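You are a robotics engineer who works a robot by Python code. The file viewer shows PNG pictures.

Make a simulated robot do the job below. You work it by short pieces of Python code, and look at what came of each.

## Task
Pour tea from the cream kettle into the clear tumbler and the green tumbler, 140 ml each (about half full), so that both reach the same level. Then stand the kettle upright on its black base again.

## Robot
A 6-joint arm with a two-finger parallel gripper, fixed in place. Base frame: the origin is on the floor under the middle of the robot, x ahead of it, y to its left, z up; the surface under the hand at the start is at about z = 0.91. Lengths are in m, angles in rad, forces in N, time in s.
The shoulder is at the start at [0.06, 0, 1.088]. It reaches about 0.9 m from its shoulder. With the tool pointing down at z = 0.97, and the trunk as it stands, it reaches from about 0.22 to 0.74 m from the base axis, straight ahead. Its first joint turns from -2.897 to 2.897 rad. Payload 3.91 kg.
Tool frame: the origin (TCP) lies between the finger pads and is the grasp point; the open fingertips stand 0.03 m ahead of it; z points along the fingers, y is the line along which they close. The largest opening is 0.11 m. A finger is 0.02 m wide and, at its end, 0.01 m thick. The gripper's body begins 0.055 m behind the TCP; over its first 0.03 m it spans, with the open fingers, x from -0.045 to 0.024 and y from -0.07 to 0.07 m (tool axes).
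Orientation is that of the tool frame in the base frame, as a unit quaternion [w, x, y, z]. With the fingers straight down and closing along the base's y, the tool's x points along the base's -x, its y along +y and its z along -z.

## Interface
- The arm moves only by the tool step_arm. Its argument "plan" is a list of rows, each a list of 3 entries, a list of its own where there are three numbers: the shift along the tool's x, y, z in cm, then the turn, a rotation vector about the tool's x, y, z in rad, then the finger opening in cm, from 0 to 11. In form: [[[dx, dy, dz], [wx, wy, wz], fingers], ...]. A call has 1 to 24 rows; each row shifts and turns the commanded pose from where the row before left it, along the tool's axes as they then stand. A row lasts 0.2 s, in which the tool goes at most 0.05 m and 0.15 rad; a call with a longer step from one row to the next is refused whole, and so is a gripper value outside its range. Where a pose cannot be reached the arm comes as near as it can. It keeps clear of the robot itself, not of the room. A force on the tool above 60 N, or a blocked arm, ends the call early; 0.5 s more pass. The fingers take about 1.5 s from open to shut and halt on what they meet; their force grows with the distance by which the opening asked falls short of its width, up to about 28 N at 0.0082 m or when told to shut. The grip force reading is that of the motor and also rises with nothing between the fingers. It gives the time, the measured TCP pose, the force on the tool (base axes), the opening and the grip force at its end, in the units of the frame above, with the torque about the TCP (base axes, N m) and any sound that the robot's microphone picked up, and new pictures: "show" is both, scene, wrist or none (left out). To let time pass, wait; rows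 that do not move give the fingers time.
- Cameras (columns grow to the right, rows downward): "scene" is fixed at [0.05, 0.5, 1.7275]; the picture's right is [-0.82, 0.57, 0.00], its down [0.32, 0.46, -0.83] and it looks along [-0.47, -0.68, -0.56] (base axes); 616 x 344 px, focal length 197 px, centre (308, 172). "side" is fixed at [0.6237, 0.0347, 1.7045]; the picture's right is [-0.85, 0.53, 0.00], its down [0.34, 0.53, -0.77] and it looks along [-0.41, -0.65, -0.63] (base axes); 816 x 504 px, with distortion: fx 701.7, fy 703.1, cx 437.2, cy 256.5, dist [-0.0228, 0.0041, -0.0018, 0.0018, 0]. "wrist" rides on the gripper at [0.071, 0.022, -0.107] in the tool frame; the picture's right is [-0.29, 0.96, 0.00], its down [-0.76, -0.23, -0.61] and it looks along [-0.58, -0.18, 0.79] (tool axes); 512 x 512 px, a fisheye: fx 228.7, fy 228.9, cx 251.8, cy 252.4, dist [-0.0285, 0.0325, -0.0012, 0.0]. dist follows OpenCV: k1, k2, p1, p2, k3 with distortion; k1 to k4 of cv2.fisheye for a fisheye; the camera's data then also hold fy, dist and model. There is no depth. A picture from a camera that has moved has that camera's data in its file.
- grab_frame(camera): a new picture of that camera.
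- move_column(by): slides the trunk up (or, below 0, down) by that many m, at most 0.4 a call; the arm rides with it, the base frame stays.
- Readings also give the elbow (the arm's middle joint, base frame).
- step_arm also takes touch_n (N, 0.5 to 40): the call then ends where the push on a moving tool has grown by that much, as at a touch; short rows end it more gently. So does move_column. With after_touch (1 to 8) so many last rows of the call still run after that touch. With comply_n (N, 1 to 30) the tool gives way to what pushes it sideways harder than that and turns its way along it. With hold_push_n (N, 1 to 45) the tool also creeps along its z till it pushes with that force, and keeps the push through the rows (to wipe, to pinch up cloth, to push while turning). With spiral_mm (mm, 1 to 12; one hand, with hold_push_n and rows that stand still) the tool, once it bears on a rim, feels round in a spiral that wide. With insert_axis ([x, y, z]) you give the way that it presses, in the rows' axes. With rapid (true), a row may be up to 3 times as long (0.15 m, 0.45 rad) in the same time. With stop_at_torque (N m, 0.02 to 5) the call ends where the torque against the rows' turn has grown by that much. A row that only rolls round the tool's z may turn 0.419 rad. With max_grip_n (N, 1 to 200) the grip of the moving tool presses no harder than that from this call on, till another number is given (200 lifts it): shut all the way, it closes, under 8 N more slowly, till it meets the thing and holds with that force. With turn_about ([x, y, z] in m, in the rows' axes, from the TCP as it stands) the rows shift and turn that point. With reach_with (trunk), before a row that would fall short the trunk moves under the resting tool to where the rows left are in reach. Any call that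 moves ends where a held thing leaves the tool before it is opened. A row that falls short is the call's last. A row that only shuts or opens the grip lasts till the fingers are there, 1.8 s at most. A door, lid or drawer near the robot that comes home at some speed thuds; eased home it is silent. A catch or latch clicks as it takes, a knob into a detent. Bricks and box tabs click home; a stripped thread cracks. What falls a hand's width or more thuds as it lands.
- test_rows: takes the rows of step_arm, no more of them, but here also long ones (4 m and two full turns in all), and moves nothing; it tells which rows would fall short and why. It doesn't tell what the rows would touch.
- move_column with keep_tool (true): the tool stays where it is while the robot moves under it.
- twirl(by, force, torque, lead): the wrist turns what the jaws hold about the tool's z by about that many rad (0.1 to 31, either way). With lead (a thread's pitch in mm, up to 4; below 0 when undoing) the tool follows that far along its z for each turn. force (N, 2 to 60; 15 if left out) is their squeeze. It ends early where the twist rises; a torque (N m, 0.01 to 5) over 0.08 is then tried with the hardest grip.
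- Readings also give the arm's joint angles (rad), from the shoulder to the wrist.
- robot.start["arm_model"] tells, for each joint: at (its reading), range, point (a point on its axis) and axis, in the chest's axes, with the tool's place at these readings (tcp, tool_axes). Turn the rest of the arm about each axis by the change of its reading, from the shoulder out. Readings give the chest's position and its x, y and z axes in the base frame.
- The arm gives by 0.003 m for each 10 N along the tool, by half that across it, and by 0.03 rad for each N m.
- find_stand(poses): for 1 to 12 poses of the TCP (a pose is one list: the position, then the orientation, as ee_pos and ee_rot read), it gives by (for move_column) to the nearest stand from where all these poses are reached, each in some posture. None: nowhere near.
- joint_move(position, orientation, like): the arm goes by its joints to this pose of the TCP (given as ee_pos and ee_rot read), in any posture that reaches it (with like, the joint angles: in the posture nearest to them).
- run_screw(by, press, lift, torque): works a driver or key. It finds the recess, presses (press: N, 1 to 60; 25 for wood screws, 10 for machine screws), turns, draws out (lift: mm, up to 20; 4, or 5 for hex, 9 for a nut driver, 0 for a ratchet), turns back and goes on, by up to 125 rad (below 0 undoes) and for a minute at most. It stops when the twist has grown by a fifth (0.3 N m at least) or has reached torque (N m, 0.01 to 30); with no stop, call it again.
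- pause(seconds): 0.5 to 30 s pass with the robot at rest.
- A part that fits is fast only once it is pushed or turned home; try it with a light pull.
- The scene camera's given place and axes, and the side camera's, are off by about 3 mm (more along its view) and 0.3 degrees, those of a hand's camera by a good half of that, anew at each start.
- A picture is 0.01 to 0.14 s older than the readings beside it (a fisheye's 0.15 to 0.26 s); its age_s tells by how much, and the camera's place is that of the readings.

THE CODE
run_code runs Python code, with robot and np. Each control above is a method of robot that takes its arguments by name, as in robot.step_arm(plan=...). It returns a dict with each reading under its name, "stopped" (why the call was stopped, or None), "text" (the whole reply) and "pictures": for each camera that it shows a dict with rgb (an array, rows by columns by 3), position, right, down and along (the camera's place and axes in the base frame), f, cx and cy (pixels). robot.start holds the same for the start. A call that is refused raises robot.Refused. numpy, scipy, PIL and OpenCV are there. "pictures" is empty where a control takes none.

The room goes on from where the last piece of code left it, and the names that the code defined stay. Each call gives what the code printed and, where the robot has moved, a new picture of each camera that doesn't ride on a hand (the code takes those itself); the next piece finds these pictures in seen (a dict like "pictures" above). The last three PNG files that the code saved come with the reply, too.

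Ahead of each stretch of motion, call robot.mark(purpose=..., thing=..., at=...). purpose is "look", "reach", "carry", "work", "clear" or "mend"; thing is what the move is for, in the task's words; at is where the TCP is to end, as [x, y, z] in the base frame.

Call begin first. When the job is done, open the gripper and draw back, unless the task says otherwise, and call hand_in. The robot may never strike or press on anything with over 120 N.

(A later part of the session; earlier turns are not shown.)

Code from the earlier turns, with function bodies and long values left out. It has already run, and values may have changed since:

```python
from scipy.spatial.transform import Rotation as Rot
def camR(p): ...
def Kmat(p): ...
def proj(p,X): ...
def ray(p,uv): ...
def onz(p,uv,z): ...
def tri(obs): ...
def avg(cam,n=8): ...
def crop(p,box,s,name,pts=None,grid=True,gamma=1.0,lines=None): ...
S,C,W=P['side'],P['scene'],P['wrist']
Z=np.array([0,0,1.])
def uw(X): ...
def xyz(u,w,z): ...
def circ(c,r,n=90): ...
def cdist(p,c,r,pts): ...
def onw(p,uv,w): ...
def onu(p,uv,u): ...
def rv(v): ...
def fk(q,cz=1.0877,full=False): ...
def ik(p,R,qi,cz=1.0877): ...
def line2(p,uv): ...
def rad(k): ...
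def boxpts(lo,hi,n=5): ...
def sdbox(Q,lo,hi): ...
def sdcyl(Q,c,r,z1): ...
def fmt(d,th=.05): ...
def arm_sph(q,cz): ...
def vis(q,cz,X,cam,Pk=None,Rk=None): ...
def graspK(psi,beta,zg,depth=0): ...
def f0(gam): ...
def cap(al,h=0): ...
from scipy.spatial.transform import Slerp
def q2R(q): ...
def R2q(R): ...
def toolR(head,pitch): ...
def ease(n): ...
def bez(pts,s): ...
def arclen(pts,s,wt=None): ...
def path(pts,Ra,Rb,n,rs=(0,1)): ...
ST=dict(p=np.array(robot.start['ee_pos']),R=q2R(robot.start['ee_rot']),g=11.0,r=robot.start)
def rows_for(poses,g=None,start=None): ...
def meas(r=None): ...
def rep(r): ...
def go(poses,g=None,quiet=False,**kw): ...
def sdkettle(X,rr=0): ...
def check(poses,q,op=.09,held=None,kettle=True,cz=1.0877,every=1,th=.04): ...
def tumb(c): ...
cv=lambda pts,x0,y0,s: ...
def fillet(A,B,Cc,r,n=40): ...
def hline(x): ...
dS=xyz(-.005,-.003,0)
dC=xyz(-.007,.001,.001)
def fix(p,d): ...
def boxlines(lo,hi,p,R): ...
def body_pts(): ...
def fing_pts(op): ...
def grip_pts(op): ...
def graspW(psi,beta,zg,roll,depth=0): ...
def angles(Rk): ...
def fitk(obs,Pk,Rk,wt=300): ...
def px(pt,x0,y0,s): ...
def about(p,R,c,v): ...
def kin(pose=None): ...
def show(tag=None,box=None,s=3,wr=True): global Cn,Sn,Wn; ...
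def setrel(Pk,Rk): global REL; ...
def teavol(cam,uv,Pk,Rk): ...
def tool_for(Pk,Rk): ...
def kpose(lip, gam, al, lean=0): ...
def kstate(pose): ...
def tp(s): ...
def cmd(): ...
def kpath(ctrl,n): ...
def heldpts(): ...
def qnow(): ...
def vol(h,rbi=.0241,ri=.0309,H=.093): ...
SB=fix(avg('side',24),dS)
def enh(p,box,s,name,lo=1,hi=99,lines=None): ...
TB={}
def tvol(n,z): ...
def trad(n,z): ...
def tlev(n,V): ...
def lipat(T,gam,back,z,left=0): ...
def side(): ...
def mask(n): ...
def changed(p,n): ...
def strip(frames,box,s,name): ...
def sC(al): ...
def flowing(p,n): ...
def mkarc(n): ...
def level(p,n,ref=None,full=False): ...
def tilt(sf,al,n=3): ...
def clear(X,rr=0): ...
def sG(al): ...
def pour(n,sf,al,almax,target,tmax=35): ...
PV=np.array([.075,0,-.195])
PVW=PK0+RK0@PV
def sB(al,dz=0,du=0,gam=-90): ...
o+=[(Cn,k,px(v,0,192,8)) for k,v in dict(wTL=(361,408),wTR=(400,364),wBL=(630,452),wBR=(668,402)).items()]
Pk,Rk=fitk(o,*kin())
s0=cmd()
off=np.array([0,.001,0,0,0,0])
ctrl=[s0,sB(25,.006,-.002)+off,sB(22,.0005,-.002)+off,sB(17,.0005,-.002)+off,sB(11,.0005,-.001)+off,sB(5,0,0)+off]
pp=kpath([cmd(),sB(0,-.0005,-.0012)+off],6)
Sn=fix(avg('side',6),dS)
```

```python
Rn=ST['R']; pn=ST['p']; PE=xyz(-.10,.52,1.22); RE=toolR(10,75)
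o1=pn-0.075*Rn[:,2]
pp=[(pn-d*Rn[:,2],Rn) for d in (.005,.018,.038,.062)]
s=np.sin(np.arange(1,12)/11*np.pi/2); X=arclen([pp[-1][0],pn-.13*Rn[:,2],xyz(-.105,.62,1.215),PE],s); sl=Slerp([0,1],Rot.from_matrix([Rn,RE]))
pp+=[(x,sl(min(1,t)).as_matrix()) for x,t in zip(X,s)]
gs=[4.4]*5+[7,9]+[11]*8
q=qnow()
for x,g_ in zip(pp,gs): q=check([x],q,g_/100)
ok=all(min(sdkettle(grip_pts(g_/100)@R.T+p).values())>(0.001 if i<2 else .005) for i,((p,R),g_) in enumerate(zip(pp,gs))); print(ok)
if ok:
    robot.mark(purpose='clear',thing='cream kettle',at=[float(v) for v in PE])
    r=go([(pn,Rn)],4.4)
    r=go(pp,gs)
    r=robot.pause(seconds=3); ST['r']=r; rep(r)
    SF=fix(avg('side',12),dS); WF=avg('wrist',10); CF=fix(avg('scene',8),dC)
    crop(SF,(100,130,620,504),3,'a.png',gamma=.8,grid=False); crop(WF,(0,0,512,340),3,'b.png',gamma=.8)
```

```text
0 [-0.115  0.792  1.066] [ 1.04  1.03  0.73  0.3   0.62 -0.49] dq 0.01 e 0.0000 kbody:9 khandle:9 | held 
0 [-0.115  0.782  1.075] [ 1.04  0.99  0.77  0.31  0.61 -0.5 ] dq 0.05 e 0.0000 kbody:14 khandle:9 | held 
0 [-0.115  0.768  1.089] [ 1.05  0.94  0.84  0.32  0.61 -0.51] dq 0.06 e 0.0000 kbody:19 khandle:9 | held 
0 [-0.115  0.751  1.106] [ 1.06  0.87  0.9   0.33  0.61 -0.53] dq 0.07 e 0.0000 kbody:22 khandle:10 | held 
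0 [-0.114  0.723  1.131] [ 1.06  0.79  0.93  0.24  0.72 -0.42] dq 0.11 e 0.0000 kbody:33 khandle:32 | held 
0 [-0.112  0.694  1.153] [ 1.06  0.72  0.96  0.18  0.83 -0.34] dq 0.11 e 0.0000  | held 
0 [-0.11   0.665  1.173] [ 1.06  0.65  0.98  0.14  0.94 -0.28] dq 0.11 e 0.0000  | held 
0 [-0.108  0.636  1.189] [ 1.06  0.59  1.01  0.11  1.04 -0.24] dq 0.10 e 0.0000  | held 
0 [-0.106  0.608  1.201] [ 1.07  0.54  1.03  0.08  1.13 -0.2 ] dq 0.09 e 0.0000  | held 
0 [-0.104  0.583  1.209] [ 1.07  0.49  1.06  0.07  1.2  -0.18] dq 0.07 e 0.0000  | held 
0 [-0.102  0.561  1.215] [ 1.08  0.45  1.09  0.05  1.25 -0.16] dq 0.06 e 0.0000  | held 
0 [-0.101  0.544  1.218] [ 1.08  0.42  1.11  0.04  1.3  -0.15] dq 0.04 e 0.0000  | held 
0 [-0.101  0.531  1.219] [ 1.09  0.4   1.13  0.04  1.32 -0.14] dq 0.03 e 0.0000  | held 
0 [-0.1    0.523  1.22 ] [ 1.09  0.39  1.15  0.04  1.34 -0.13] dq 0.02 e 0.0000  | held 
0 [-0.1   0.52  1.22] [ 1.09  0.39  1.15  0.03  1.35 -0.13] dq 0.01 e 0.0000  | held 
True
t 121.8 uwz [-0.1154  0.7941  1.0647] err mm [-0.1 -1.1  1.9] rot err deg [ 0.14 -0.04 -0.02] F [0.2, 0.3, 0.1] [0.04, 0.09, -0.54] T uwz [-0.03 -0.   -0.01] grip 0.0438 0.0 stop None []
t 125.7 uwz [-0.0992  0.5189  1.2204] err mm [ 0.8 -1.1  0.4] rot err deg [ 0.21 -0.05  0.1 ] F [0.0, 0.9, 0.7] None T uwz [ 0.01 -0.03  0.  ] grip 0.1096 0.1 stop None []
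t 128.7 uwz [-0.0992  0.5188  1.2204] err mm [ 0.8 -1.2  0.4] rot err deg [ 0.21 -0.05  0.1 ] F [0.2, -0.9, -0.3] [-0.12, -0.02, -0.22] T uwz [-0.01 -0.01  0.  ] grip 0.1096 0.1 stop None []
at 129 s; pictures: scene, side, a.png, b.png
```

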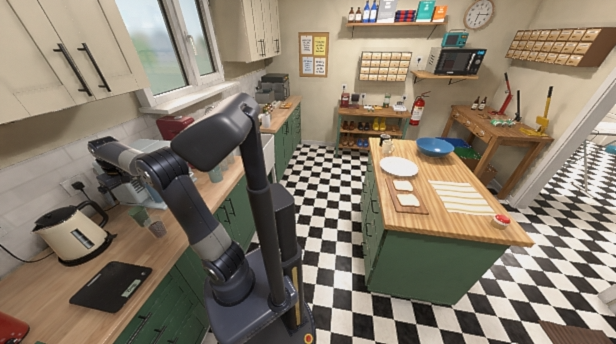

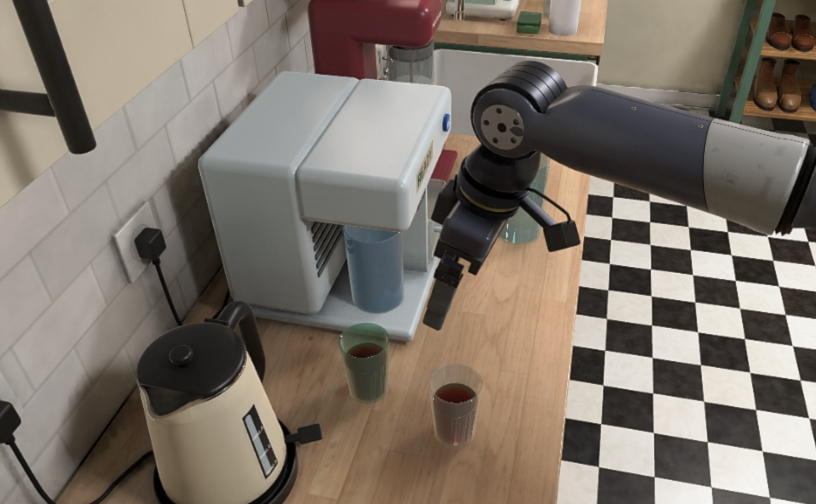

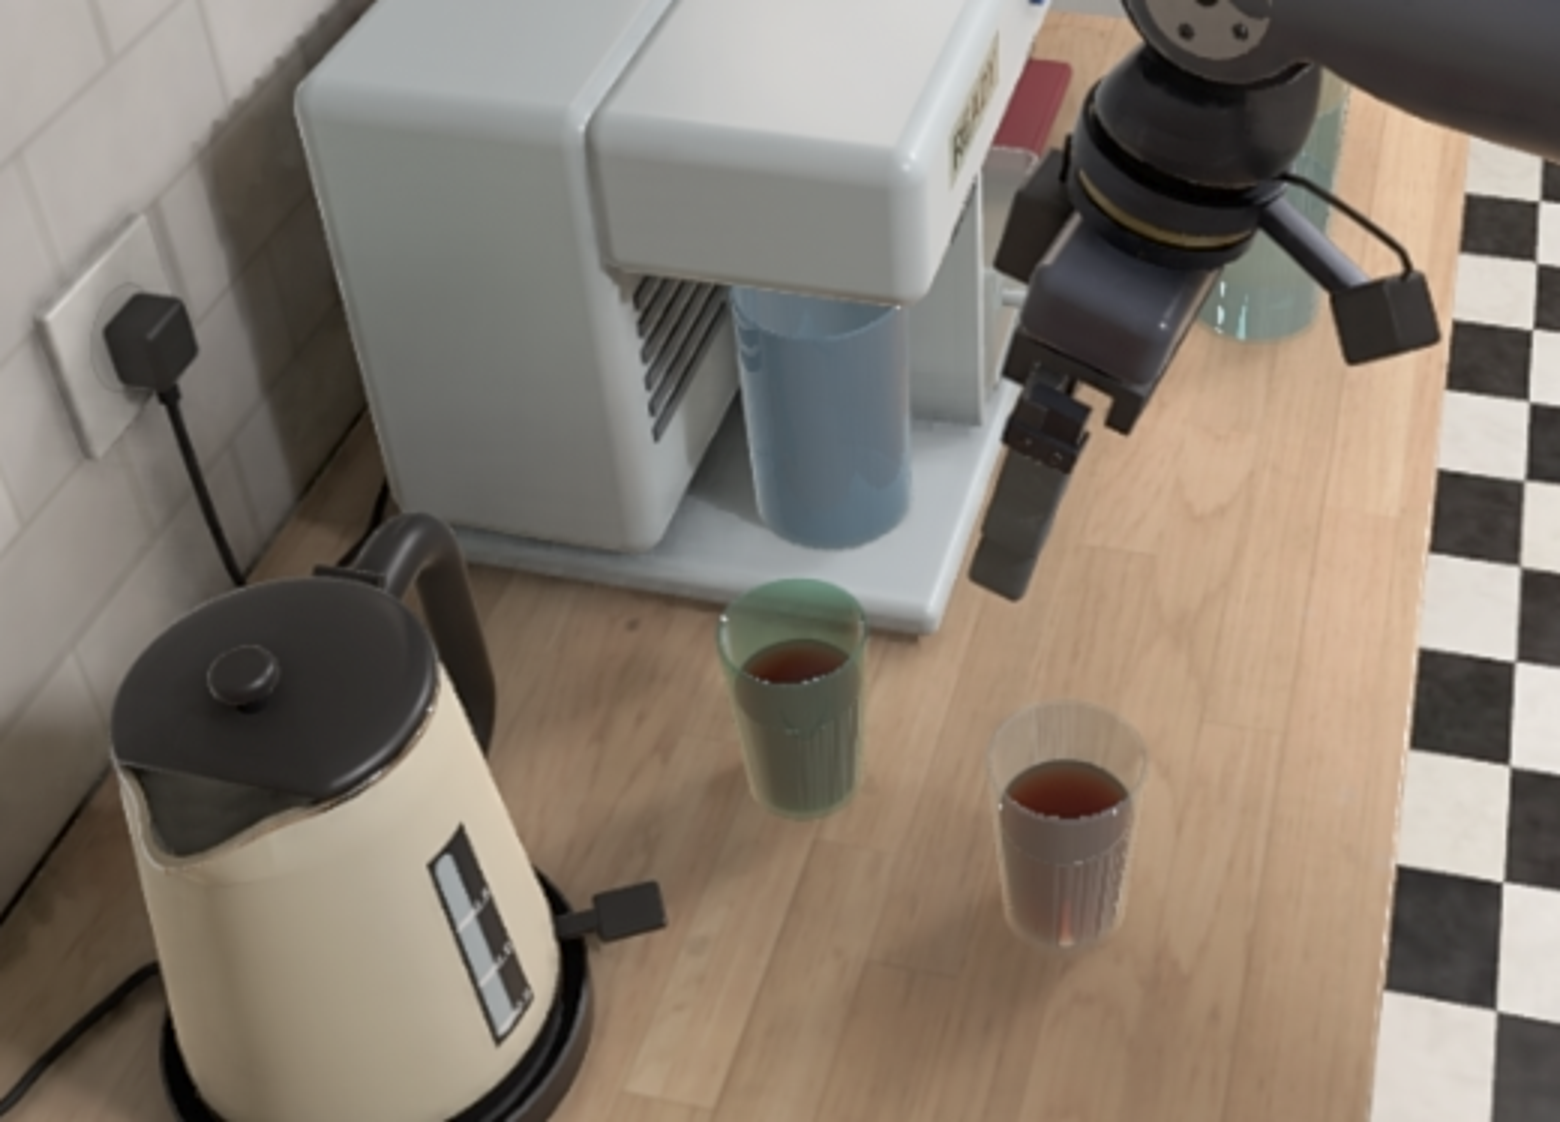

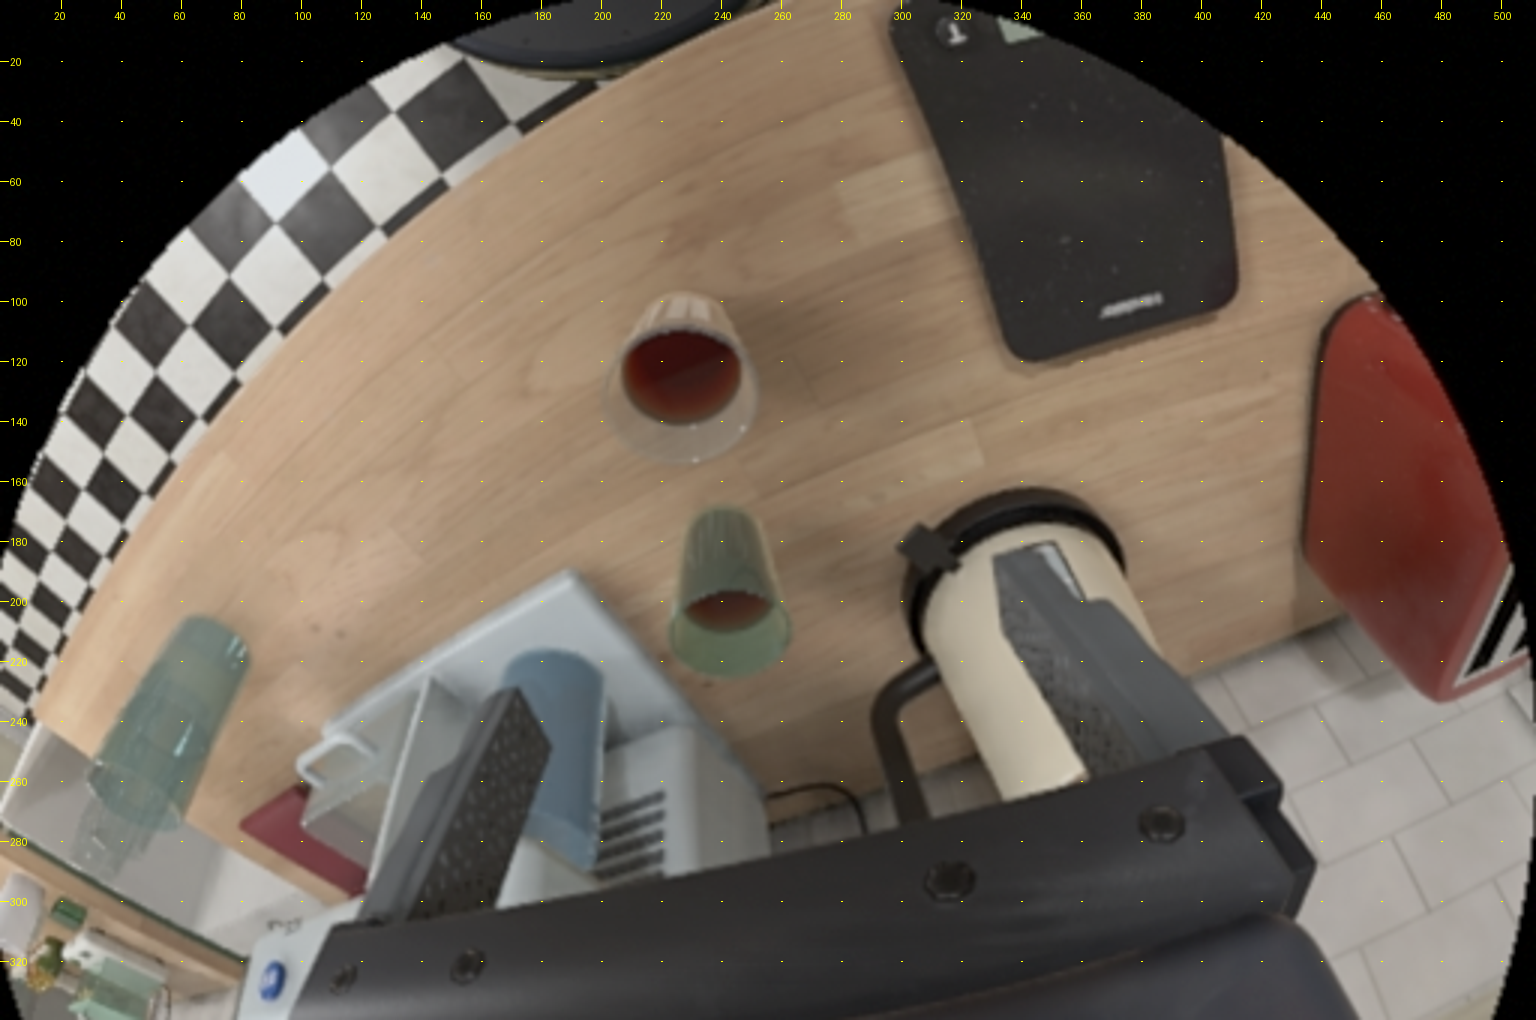

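```python
print(level(SF,'clear',SB),level(SF,'green',SB))
print([robot.pause(seconds=4)['mean force'] for i in range(4)])
L=[circ(TB[n]['c']+Z*z,r_) for n in TB for z,r_ in ((.977,trad(n,.977)),(TB[n]['zr'],TB[n]['ri']+.0028))]
crop(WF,(190,88,275,232),8,'a.png',gamma=.8,lines=L)
enh(WF,(190,88,275,232),8,'b.png')
enh(SF,(420,355,492,452),12,'c.png',lines=[circ(TB['clear']['c']+Z*z,trad('clear',z)) for z in (.977,TB['clear']['zb'])])
```

```text
(np.float64(0.9771488173475233), np.float64(142.17675403814684), np.float32(0.7240373)) (np.float64(0.9768274852802642), np.float64(140.31965209664736), np.float32(0.52833205))
[[-0.04, -0.09, -0.21], [0.16, 0.1, 0.0], [-0.06, -0.08, -0.11], [0.04, 0.04, -0.01]]
at 145 s; pictures: scene, side, a.png, b.png, c.png
```

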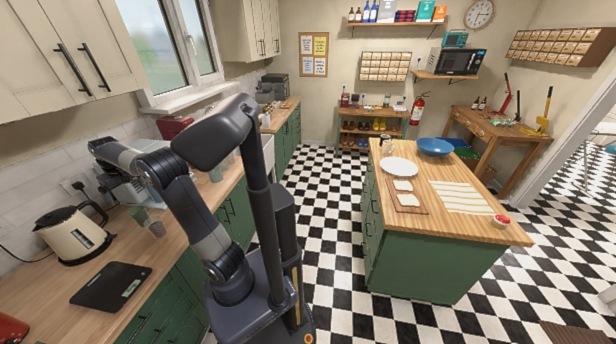

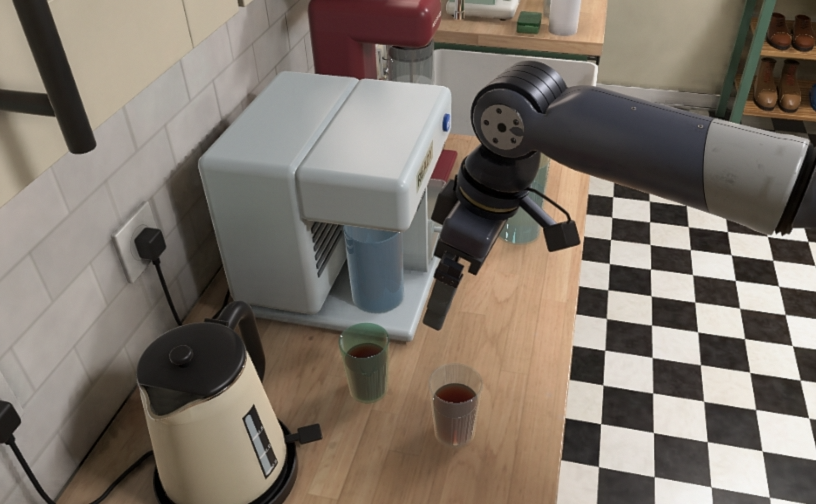

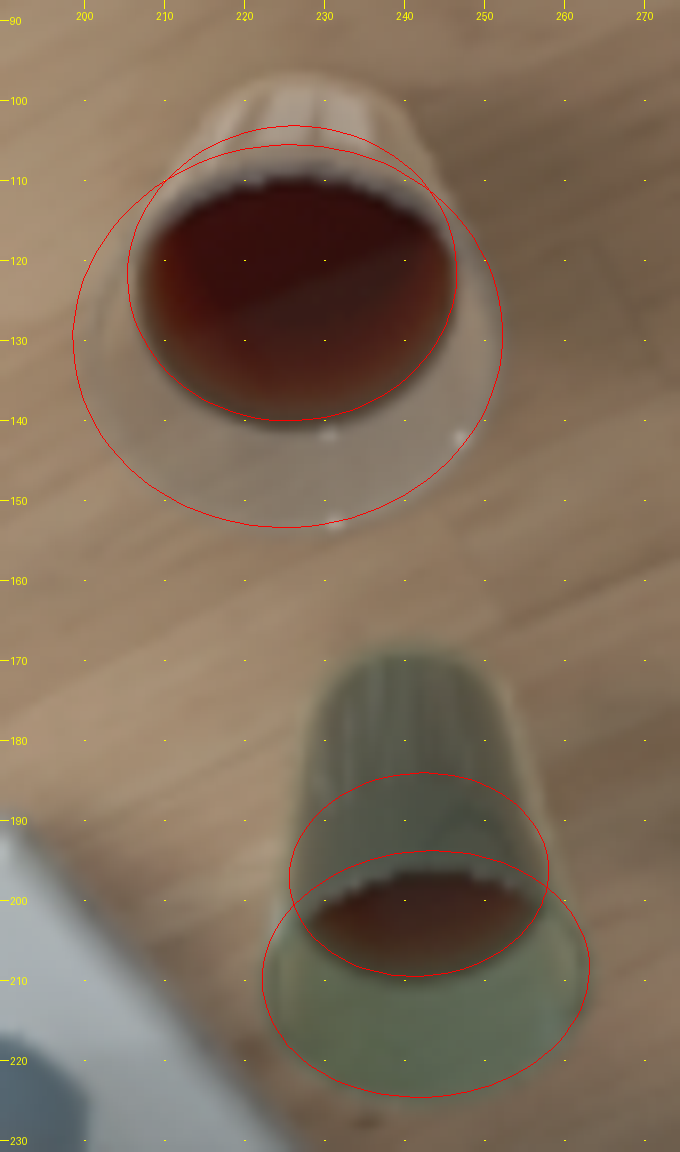

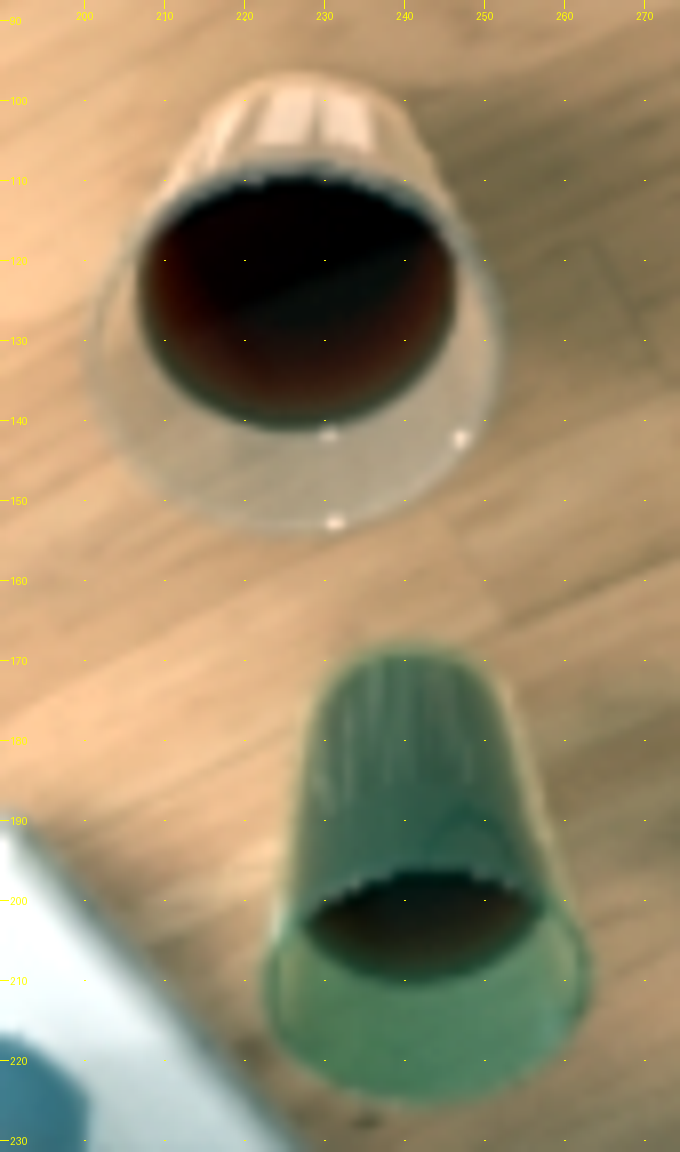

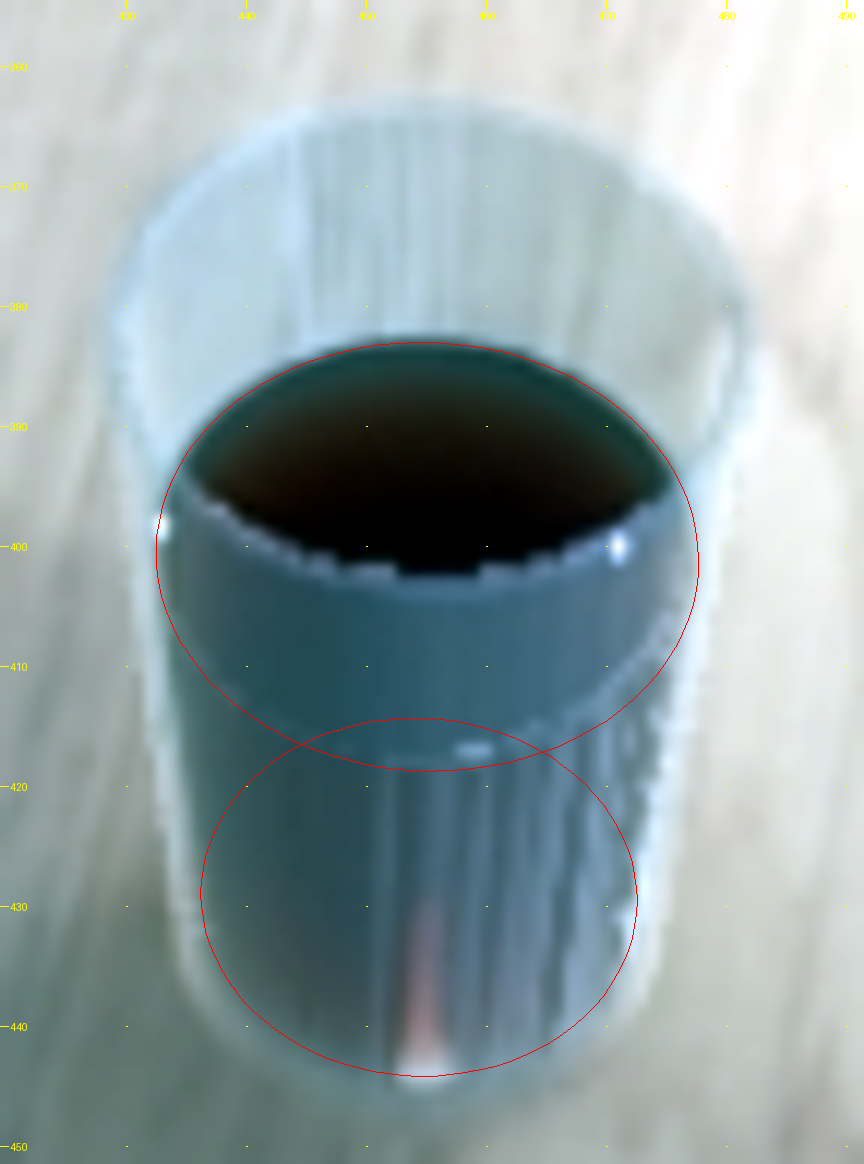

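Request:
hand_in()

```text
Handed in.
```

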